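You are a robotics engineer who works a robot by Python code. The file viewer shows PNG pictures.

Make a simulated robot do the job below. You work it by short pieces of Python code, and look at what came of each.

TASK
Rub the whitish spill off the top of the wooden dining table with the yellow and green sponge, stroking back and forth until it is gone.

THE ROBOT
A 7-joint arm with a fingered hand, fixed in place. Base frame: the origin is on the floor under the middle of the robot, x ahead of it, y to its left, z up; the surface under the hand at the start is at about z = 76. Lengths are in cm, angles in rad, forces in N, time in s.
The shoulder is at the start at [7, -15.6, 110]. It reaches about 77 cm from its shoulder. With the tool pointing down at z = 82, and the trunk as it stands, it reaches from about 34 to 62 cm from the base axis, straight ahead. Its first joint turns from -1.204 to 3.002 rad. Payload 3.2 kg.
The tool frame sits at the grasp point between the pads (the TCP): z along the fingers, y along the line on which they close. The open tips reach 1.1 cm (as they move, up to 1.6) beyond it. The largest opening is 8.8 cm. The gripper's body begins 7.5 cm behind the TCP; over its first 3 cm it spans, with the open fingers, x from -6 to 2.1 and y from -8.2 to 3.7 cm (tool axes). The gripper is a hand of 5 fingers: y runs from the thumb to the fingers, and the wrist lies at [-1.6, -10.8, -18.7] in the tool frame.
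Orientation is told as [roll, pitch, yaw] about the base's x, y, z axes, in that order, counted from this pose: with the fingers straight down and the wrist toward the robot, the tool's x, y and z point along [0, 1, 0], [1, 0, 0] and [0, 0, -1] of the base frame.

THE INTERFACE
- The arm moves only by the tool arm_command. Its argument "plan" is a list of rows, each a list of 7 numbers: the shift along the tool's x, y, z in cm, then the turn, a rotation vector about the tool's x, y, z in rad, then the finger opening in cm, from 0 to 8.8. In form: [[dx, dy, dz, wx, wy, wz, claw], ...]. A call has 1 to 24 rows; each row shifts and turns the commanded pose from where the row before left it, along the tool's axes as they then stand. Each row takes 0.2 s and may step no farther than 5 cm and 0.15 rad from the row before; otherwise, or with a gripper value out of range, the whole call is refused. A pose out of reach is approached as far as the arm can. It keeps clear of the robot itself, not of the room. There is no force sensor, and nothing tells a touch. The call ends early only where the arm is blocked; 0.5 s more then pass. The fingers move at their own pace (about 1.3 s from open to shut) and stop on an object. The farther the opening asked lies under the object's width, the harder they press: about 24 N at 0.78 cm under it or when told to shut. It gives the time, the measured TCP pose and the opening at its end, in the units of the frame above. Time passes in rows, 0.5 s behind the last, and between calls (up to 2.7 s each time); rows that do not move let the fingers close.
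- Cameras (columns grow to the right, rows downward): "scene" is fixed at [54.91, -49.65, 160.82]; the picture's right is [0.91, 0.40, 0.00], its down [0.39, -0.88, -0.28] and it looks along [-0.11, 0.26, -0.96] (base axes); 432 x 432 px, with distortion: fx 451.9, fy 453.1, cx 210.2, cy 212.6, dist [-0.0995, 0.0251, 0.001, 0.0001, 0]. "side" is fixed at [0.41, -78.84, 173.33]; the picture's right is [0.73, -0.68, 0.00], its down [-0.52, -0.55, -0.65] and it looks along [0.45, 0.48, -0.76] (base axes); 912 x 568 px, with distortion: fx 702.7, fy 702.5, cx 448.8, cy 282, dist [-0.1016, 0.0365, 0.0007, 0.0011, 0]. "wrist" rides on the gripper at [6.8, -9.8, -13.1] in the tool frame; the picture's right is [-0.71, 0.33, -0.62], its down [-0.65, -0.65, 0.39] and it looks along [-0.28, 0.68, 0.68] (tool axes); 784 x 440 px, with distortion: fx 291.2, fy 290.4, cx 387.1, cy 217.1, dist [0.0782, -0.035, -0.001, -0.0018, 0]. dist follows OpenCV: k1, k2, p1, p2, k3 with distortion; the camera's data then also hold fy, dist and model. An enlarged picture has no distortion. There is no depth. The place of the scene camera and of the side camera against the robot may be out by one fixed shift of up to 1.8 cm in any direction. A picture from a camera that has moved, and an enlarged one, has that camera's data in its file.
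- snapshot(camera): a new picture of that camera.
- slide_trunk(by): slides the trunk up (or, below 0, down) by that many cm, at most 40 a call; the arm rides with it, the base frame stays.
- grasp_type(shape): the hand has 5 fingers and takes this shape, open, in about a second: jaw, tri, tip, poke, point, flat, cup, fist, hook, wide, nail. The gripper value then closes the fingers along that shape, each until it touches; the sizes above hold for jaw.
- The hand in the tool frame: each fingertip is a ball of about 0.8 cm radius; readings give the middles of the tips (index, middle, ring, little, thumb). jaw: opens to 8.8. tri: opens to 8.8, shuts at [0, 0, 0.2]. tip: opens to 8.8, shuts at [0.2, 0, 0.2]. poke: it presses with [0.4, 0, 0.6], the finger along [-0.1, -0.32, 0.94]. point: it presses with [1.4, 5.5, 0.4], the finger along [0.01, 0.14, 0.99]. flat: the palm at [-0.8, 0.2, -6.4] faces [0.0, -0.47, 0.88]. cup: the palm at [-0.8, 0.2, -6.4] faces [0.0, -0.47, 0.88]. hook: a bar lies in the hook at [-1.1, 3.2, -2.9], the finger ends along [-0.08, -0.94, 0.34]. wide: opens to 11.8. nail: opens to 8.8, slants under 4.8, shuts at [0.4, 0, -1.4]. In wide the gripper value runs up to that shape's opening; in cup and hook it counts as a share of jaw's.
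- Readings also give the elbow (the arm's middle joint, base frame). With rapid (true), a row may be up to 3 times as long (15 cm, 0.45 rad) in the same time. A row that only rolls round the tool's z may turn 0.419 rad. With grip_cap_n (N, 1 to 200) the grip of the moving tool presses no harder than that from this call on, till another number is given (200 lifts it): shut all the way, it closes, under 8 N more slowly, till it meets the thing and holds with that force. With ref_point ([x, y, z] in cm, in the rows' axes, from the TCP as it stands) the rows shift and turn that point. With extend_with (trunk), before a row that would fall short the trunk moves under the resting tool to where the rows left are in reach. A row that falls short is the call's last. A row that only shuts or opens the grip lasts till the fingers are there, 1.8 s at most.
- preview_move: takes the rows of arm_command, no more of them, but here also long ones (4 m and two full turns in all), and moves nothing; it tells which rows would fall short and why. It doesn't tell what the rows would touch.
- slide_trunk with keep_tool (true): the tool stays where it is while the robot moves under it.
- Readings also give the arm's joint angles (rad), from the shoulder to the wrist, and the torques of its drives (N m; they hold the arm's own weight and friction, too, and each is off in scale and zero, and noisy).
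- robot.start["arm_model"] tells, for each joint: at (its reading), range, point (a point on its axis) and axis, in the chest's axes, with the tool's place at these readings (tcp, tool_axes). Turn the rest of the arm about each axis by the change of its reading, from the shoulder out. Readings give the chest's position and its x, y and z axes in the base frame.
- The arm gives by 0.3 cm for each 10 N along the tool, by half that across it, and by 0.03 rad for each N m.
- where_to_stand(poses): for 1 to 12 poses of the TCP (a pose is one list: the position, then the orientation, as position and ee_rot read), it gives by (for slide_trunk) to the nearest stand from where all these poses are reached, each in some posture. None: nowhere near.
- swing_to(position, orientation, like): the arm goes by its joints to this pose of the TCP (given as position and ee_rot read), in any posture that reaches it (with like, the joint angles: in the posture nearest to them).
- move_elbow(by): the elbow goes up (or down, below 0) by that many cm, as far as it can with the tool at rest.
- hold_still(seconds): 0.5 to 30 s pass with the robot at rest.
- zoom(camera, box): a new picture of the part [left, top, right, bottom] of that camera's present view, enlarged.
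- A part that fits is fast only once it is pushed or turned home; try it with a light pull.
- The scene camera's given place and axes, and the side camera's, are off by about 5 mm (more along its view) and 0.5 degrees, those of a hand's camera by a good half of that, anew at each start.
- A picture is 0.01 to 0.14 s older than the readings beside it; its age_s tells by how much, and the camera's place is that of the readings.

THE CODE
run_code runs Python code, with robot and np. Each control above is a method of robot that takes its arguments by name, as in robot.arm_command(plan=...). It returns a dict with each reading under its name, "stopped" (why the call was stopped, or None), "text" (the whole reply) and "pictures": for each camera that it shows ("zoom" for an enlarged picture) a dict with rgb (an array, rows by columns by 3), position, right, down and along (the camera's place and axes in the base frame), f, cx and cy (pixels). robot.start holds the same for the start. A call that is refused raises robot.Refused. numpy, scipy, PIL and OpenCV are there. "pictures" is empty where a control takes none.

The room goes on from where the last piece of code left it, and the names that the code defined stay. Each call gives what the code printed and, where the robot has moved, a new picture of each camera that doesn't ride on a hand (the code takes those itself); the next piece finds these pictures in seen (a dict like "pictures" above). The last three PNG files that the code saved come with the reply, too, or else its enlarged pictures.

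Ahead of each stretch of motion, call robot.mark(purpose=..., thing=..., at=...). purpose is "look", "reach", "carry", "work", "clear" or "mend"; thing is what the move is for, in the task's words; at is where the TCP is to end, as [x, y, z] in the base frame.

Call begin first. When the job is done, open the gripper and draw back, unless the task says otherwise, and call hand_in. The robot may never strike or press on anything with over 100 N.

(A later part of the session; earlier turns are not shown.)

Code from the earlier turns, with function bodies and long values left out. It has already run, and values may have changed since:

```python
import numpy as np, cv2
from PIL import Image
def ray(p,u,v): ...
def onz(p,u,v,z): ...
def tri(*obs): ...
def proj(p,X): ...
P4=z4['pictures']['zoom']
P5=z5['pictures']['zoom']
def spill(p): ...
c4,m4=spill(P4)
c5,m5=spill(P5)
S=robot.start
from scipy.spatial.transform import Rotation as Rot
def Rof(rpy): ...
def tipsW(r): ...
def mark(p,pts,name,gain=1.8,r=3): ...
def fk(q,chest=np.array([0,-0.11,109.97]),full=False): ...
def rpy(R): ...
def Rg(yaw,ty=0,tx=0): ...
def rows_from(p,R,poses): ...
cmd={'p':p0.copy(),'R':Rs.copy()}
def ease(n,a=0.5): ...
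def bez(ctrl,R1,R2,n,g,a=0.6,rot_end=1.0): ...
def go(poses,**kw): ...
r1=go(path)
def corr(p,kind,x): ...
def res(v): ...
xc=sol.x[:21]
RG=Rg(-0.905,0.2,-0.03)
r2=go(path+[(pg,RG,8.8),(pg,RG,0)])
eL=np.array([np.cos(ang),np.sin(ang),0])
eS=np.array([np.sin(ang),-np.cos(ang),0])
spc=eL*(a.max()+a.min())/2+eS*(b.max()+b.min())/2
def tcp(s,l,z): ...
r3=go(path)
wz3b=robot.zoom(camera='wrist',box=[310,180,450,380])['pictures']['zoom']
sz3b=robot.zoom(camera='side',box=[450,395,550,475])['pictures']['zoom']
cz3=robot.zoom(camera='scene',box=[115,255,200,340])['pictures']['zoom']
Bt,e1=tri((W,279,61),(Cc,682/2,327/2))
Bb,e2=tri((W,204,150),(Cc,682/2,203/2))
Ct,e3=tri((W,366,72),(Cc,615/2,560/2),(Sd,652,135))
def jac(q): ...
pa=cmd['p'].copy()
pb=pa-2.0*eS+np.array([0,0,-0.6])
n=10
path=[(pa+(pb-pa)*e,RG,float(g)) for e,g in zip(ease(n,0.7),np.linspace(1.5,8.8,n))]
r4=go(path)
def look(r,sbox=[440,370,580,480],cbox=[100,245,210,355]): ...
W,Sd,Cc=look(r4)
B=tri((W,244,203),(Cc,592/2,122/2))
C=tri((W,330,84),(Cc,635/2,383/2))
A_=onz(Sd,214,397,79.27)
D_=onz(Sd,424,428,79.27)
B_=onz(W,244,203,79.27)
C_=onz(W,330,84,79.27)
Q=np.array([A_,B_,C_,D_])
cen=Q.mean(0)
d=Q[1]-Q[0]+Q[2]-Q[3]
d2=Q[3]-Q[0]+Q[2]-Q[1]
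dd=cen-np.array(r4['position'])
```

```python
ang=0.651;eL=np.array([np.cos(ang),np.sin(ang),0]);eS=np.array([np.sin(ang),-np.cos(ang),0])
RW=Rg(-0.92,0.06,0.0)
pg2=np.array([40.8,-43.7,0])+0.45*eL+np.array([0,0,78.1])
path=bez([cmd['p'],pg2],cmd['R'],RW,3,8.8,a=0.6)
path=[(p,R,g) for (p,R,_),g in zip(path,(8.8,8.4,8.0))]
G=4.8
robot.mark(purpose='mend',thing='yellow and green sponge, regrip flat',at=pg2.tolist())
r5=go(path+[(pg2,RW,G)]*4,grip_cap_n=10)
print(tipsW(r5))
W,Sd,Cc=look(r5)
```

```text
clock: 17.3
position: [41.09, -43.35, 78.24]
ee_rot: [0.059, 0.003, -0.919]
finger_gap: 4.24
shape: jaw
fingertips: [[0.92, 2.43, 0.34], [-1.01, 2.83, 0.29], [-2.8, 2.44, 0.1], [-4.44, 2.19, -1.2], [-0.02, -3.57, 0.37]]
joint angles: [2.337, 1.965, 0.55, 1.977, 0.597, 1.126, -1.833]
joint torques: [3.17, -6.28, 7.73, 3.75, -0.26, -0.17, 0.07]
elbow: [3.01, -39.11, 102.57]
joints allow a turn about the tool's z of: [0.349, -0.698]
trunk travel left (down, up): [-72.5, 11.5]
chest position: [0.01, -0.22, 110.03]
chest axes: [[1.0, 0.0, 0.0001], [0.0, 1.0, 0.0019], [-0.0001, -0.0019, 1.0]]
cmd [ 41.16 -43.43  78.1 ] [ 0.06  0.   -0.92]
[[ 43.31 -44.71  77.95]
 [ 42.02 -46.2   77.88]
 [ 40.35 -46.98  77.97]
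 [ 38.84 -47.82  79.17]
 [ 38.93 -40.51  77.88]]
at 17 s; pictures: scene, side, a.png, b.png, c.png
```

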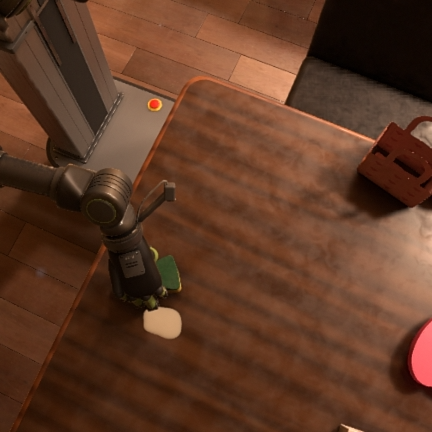

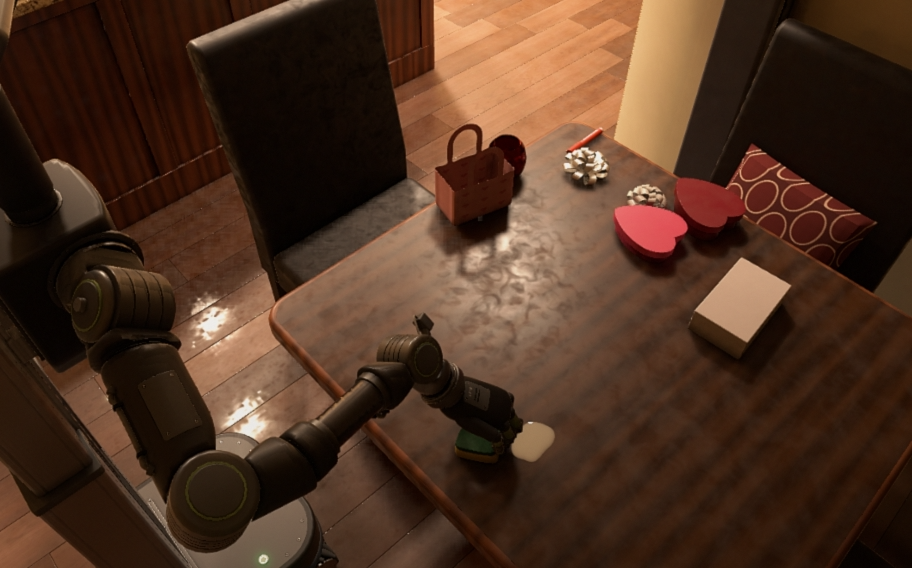

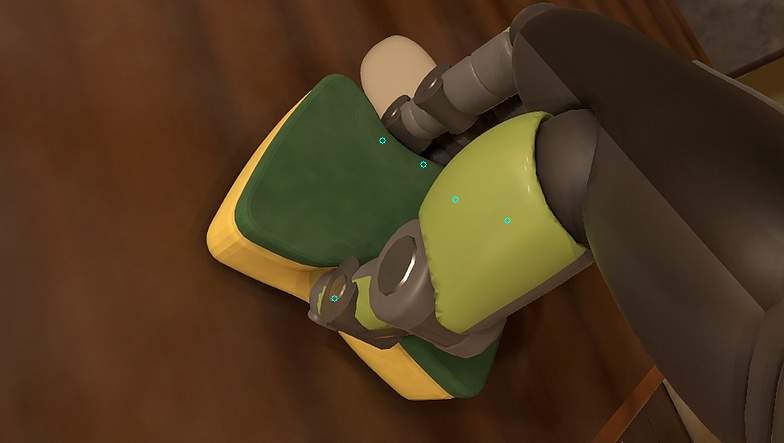

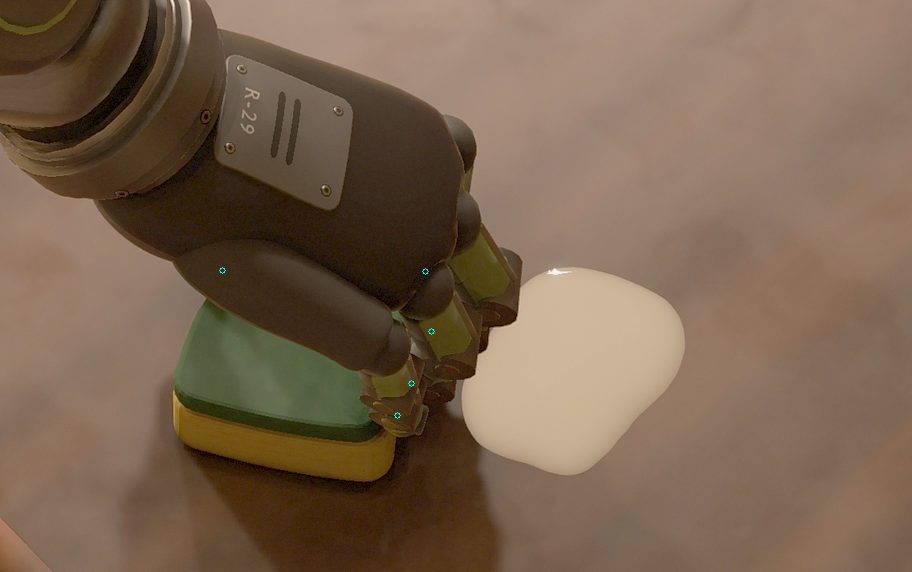

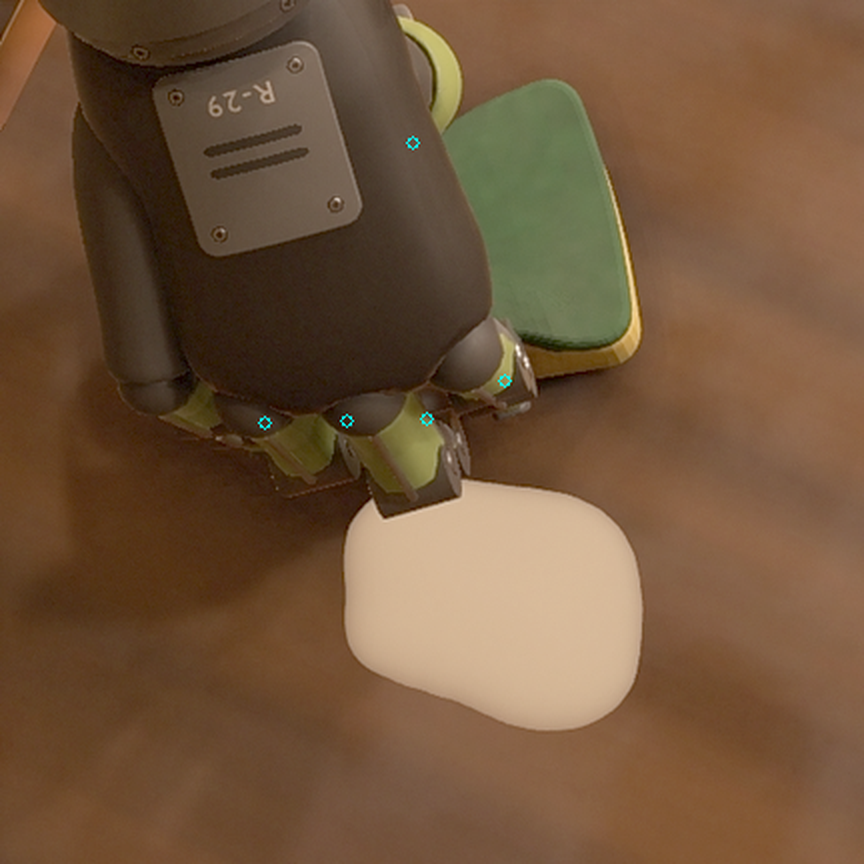

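```python
def wp(s,l,z): return spc+eS*(s+0.5)+eL*(l+0.5)+np.array([0,0,z])
def strokes(ends,n=5,g=None):
    g=G if g is None else g
    P=[];a=cmd['p'].copy()
    for b in ends:
        for e in ease(n,0.8):
            p=a+(b-a)*e;p[2]=a[2]+(b[2]-a[2])*min(1,e*4);P.append((p,RW,g))
        a=b
    return P
ZW=77.7
path=strokes([wp(6,0,ZW),wp(-6,0,ZW),wp(6,0,ZW),wp(-7.5,0,ZW)])
pv=robot.preview_move(plan=rows_from(cmd['p'],cmd['R'],path));print(pv['text'])
assert 'every row is in reach' in pv['text']
robot.mark(purpose='work',thing='rub the whitish spill with the sponge',at=path[-1][0].tolist())
r6=go(path)
print(tipsW(r6))
W,Sd,Cc=look(r6,sbox=[440,380,610,500],cbox=[100,255,220,375])
```

```text
every row is in reach
fingertips at the last pose, as now bent (base frame): [[43.2, -44.6, 77.6], [42.0, -46.0, 77.4], [40.2, -46.7, 77.5], [38.8, -47.7, 78.7], [38.9, -40.3, 77.5]]
clock: 21.9
position: [41.05, -43.18, 77.94]
ee_rot: [0.057, -0.003, -0.919]
finger_gap: 4.59
shape: jaw
fingertips: [[0.86, 2.67, 0.3], [-1.05, 3.08, 0.3], [-2.8, 2.44, 0.1], [-4.44, 2.19, -1.2], [-0.03, -3.71, 0.28]]
joint angles: [2.347, 1.974, 0.527, 1.974, 0.572, 1.117, -1.827]
joint torques: [1.92, -5.48, 5.52, 3.53, 0.29, 0.23, -0.04]
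elbow: [2.76, -39.03, 102.18]
joints allow a turn about the tool's z of: [0.349, -0.698]
trunk travel left (down, up): [-72.5, 11.5]
chest position: [-0.02, -0.22, 110.12]
chest axes: [[1.0, 0.0, 0.0003], [0.0, 1.0, 0.0017], [-0.0003, -0.0017, 1.0]]
cmd [ 41.01 -43.26  77.7 ] [ 0.06  0.   -0.92]
[[ 43.37 -44.77  77.7 ]
 [ 42.1  -46.25  77.59]
 [ 40.31 -46.81  77.69]
 [ 38.8  -47.65  78.89]
 [ 38.79 -40.24  77.65]]
at 22 s; pictures: scene, side, a.png, b.png, c.png
```

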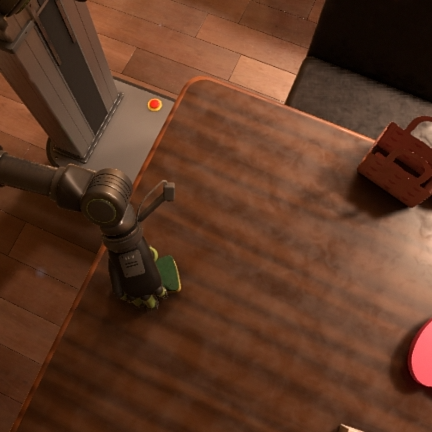

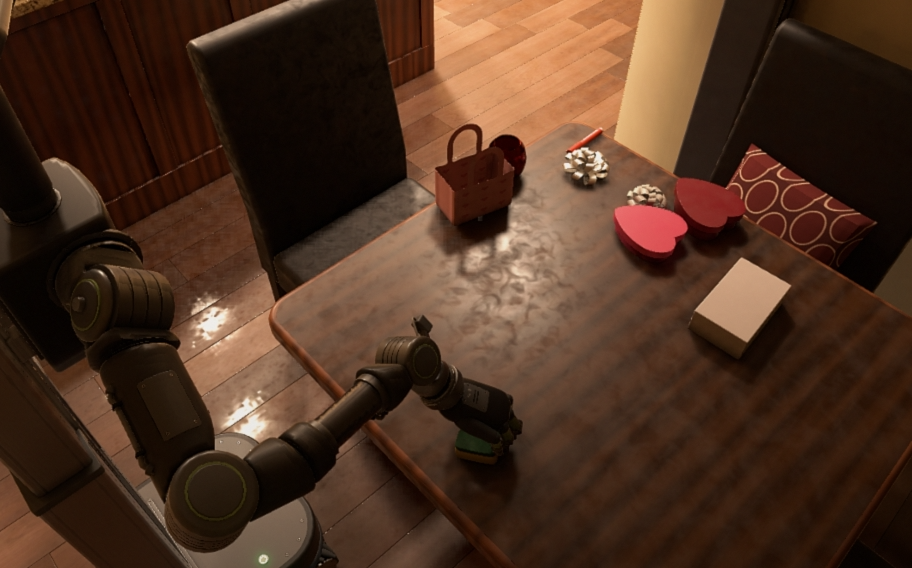

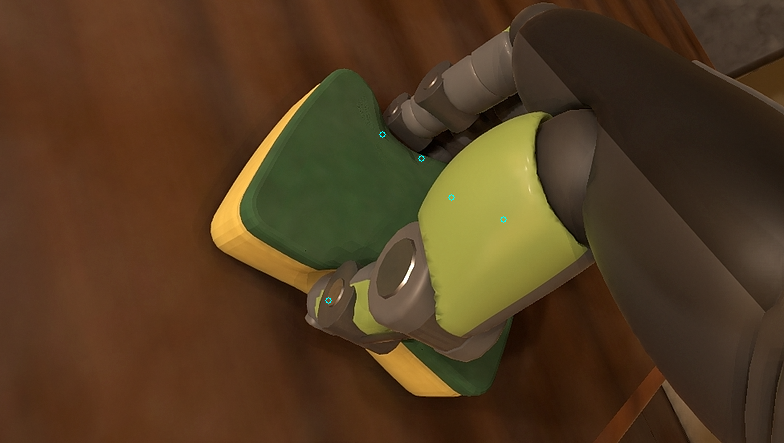

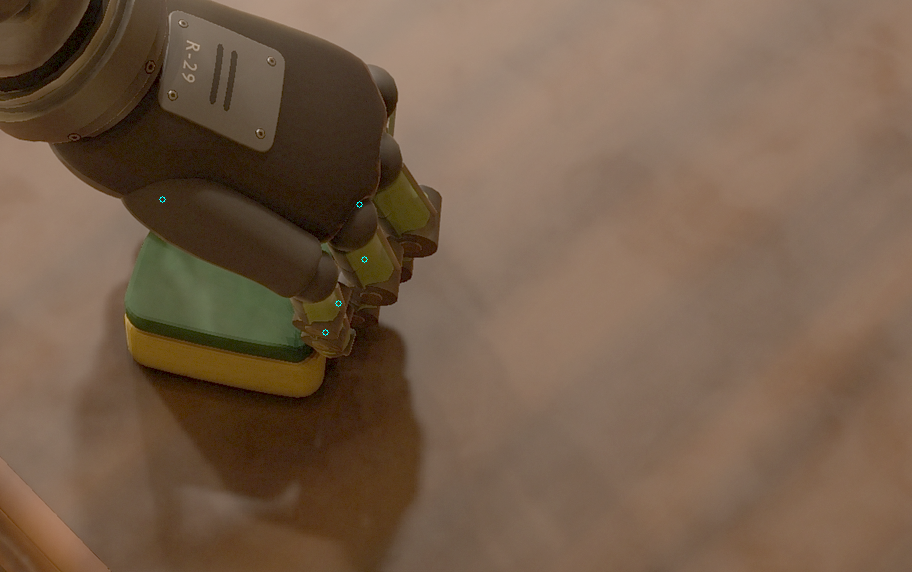

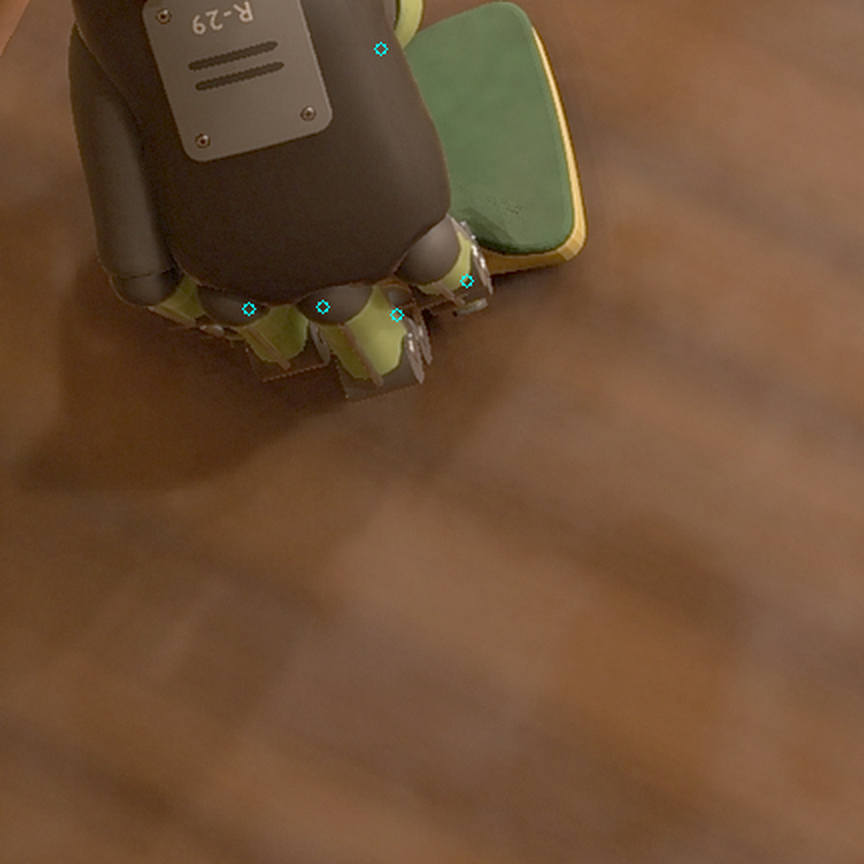

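```python
def cmp():
    a=robot.zoom(camera='scene',box=[125,285,197,357])['pictures']['zoom']
    b=robot.zoom(camera='side',box=[485,395,581,491])['pictures']['zoom']
    for n,new,old,c in (('a',a,P4,c4),('b',b,P5,c5)):
        o=[]
        for p in (old,new):
            im=np.clip(p['rgb'].astype(float)*2.4,0,255).astype(np.uint8).copy();o.append(im)
        for q in c[::25]: cv2.circle(o[1],tuple(int(t) for t in q),1,(0,255,255),-1)
        Image.fromarray(np.hstack(o) if n=='a' else np.vstack(o)).save(n+'.png')
    return a,b
_=cmp()
w=robot.snapshot(camera='wrist')['pictures']['wrist'];mark(w,[],'c.png',1.5)
```

```text
at 22 s; pictures: a.png, b.png, c.png
```

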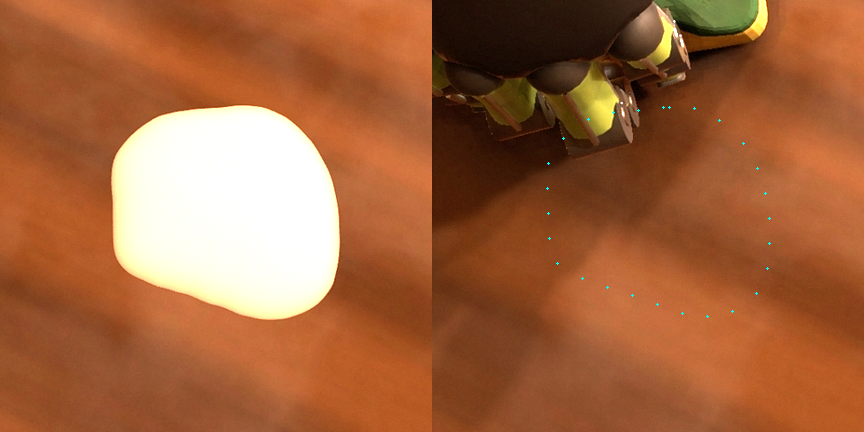

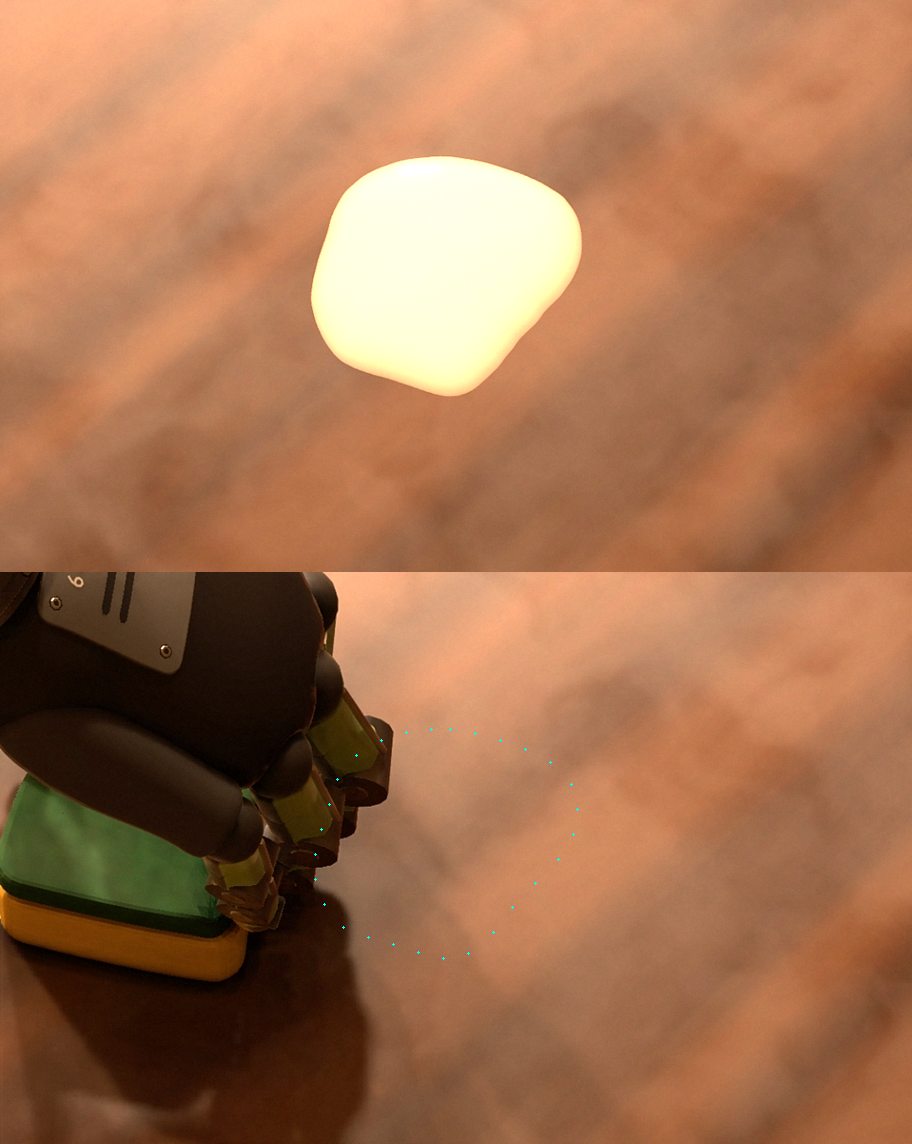

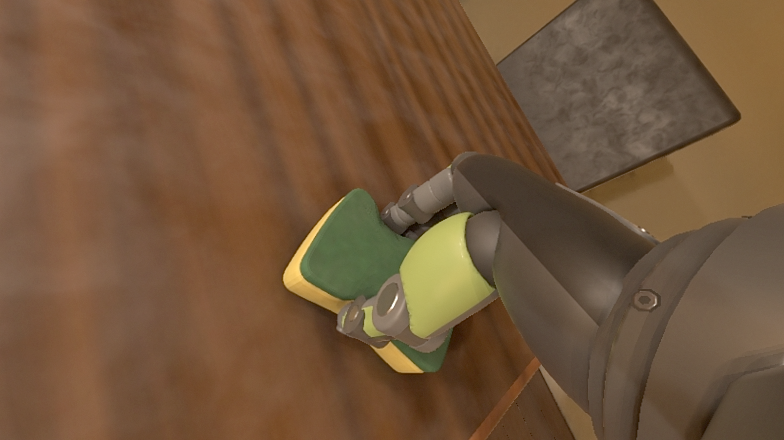

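```python
RB=Rg(-0.86,0.07,-0.01)
pb=np.array([67.2,-30.8,78.1])
print(np.linalg.norm(pb+RB@np.array([-1.6,-10.8,-18.7])-[7,-15.6,110]))
pa=cmd['p'].copy()
path=bez([pa,pa+[0,0,7.5],pb+[0,0,7.5],pb],RW,RB,15,G,a=0.85,rot_end=0.8)
pv=robot.preview_move(plan=rows_from(cmd['p'],cmd['R'],path));print(pv['text'])
assert 'every row is in reach' in pv['text']
robot.mark(purpose='carry',thing='yellow and green sponge back to its place',at=pb.tolist())
r7=go(path)
print(tipsW(r7))
a=robot.zoom(camera='scene',box=[95,250,235,390])['pictures']['zoom'];mark(a,[],'a.png',1.8)
Image.open('a.png').resize((864,864),Image.LANCZOS).save('a.png')
b=robot.zoom(camera='side',box=[430,380,630,505])['pictures']['zoom'];mark(b,[],'b.png',1.8)
c=robot.zoom(camera='side',box=[495,240,605,335])['pictures']['zoom'];mark(c,[],'c.png',1.8)
```

```text
53.31377492790623
every row is in reach
fingertips at the last pose, as now bent (base frame): [[69.6, -32.1, 77.9], [68.4, -33.6, 77.8], [66.6, -34.3, 77.9], [65.3, -35.3, 79.1], [64.8, -27.9, 77.8]]
clock: 25.3
position: [67.18, -30.72, 78.25]
ee_rot: [0.073, -0.007, -0.864]
finger_gap: 4.59
shape: jaw
fingertips: [[0.94, 2.56, 0.23], [-1.05, 3.08, 0.3], [-2.8, 2.44, 0.1], [-4.44, 2.19, -1.2], [-0.03, -3.71, 0.28]]
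joint angles: [1.63, 0.466, 0.744, 0.771, 1.506, 0.782, -1.689]
joint torques: [10.32, -0.83, 3.04, -3.45, -0.31, -0.2, 0.15]
elbow: [29.8, -24.88, 109.4]
joints allow a turn about the tool's z of: [0.175, -0.524]
trunk travel left (down, up): [-72.5, 11.5]
chest position: [0.14, -0.04, 109.82]
chest axes: [[1.0, 0.0, -0.0007], [0.0, 1.0, 0.0012], [0.0007, -0.0012, 1.0]]
cmd [ 67.2 -30.8  78.1] [ 0.07 -0.01 -0.86]
[[ 69.57 -32.05  78.11]
 [ 68.4  -33.73  77.9 ]
 [ 66.65 -34.39  77.96]
 [ 65.16 -35.31  79.14]
 [ 64.76 -27.91  77.94]]
at 25 s; pictures: scene, side, a.png, b.png, c.png
```

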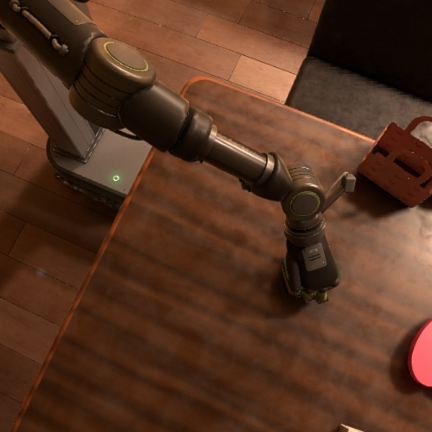

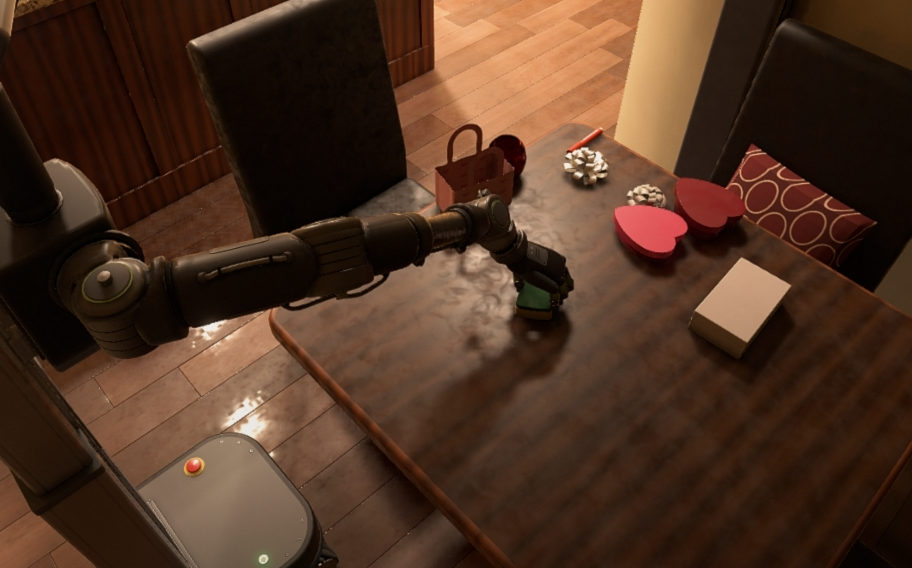

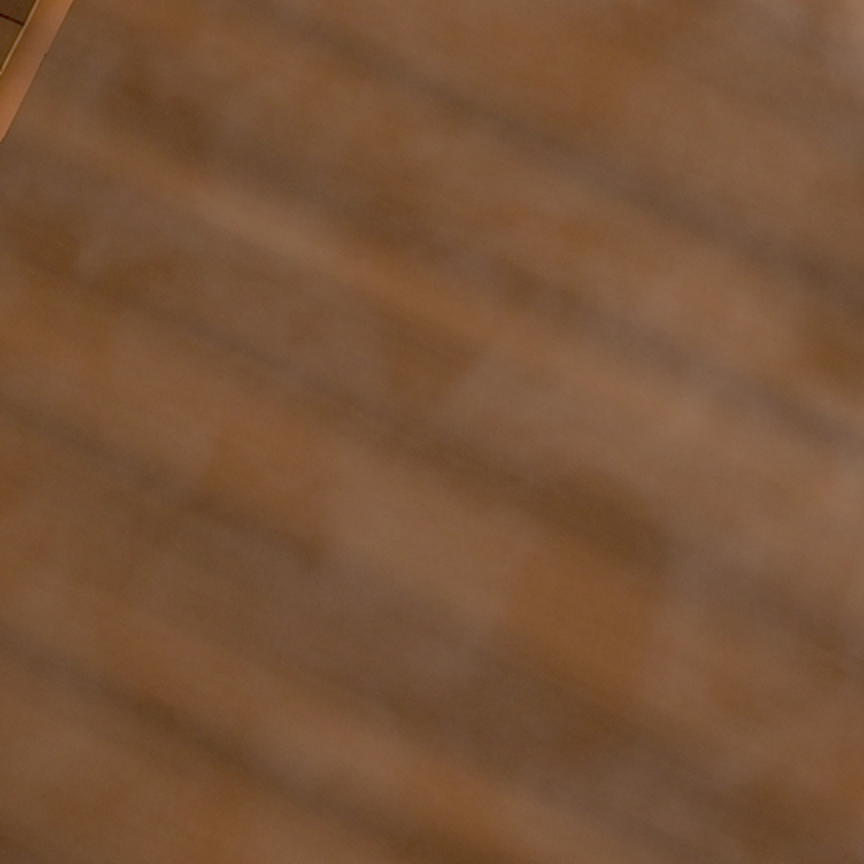

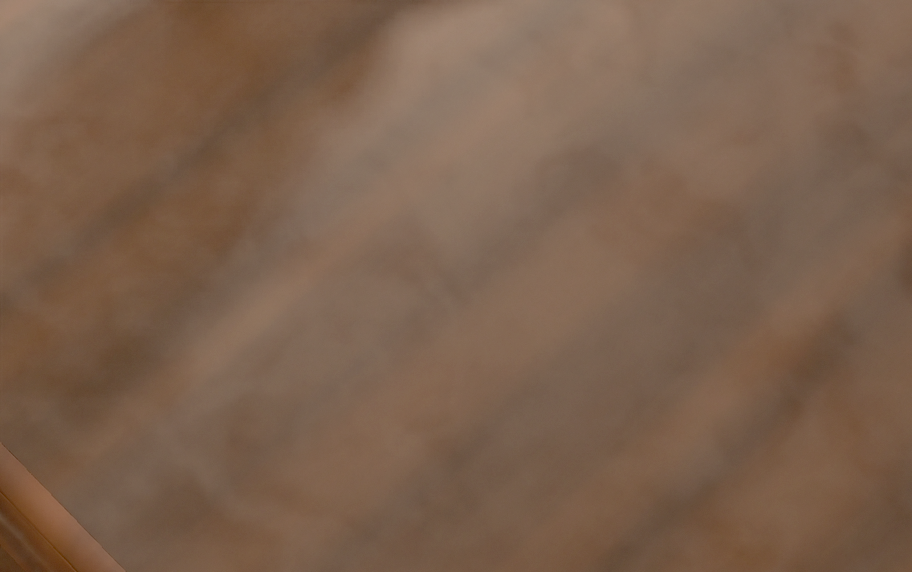

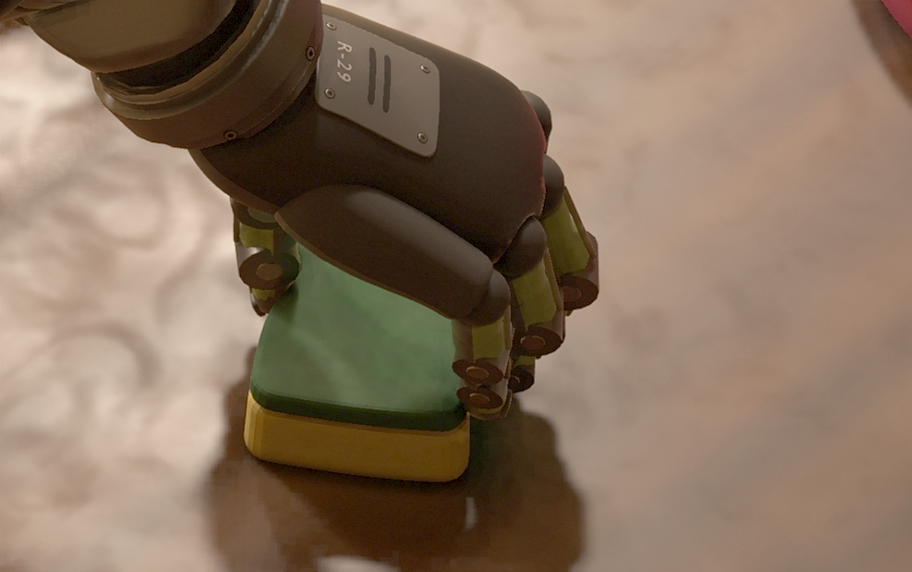

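```python
pa=cmd['p'].copy();pe=pa+np.array([-7,2,15])
path=[(pa,RB,8.8),(pa,RB,8.8)]+bez([pa,pa+[0,0,11],pe],RB,RB,7,8.8,a=0.8)
pv=robot.preview_move(plan=rows_from(cmd['p'],cmd['R'],path));print(pv['text'])
assert 'every row is in reach' in pv['text']
robot.mark(purpose='clear',thing='yellow and green sponge',at=pe.tolist())
r8=go(path)
c=robot.zoom(camera='side',box=[495,245,591,341])['pictures']['zoom'];mark(c,[],'c.png',1.5)
```

```text
every row is in reach
fingertips at the last pose, as now bent (base frame): [[62.6, -30.0, 92.9], [61.4, -31.6, 92.8], [59.6, -32.3, 92.9], [58.3, -33.3, 94.1], [57.8, -25.8, 92.8]]
clock: 28.9
position: [60.35, -28.8, 93.11]
ee_rot: [0.066, -0.012, -0.866]
finger_gap: 8.78
shape: jaw
fingertips: [[0.87, 4.96, -0.16], [-0.99, 5.07, 0.32], [-2.77, 5.05, -0.07], [-4.54, 4.61, -1.92], [-0.02, -5.36, 0.16]]
joint angles: [2.241, 0.777, 0.661, 1.499, 1.386, 1.089, -1.55]
joint torques: [9.88, -3.18, 7.08, -3.24, -0.61, -0.02, 0.14]
elbow: [23.22, -31.47, 119.6]
joints allow a turn about the tool's z of: [1.047, -0.873]
trunk travel left (down, up): [-72.5, 11.5]
chest position: [0.16, -0.07, 109.82]
chest axes: [[1.0, 0.0, -0.0009], [0.0, 1.0, 0.0015], [0.0009, -0.0015, 1.0]]
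cmd [ 60.2 -28.8  93.1] [ 0.07 -0.01 -0.86]
at 29 s; pictures: scene, side, c.png
```

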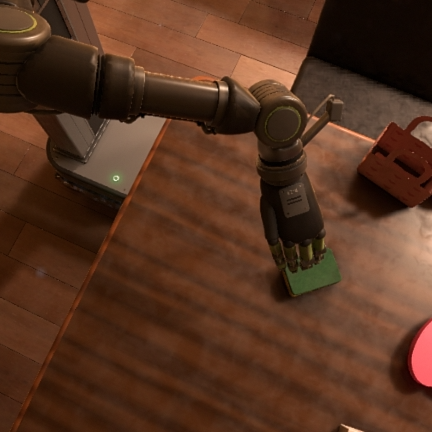

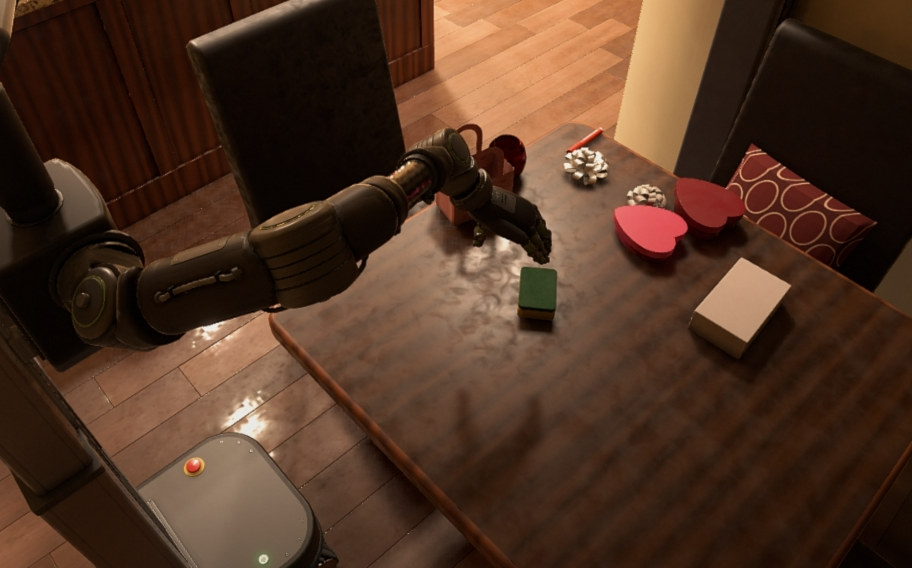

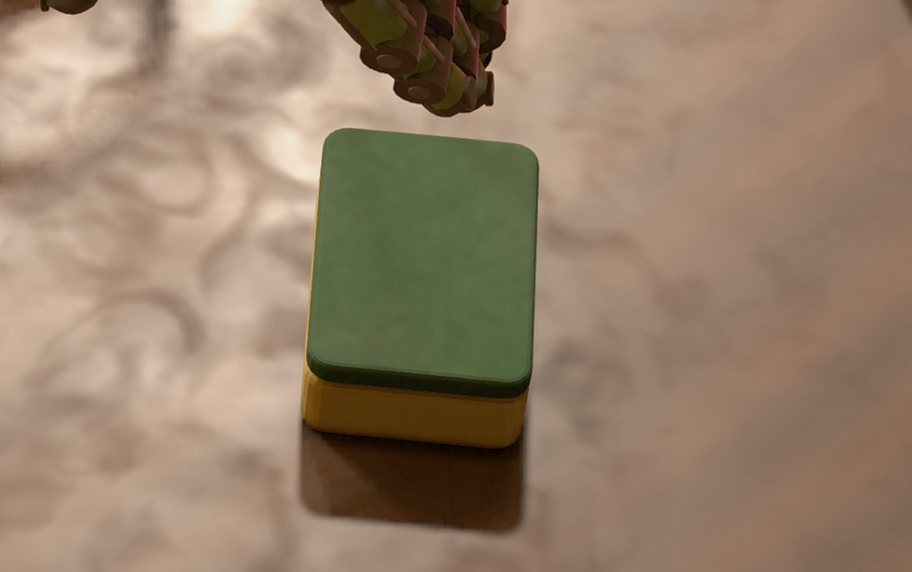

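Request:
hand_in()

```text
Handed in.
```

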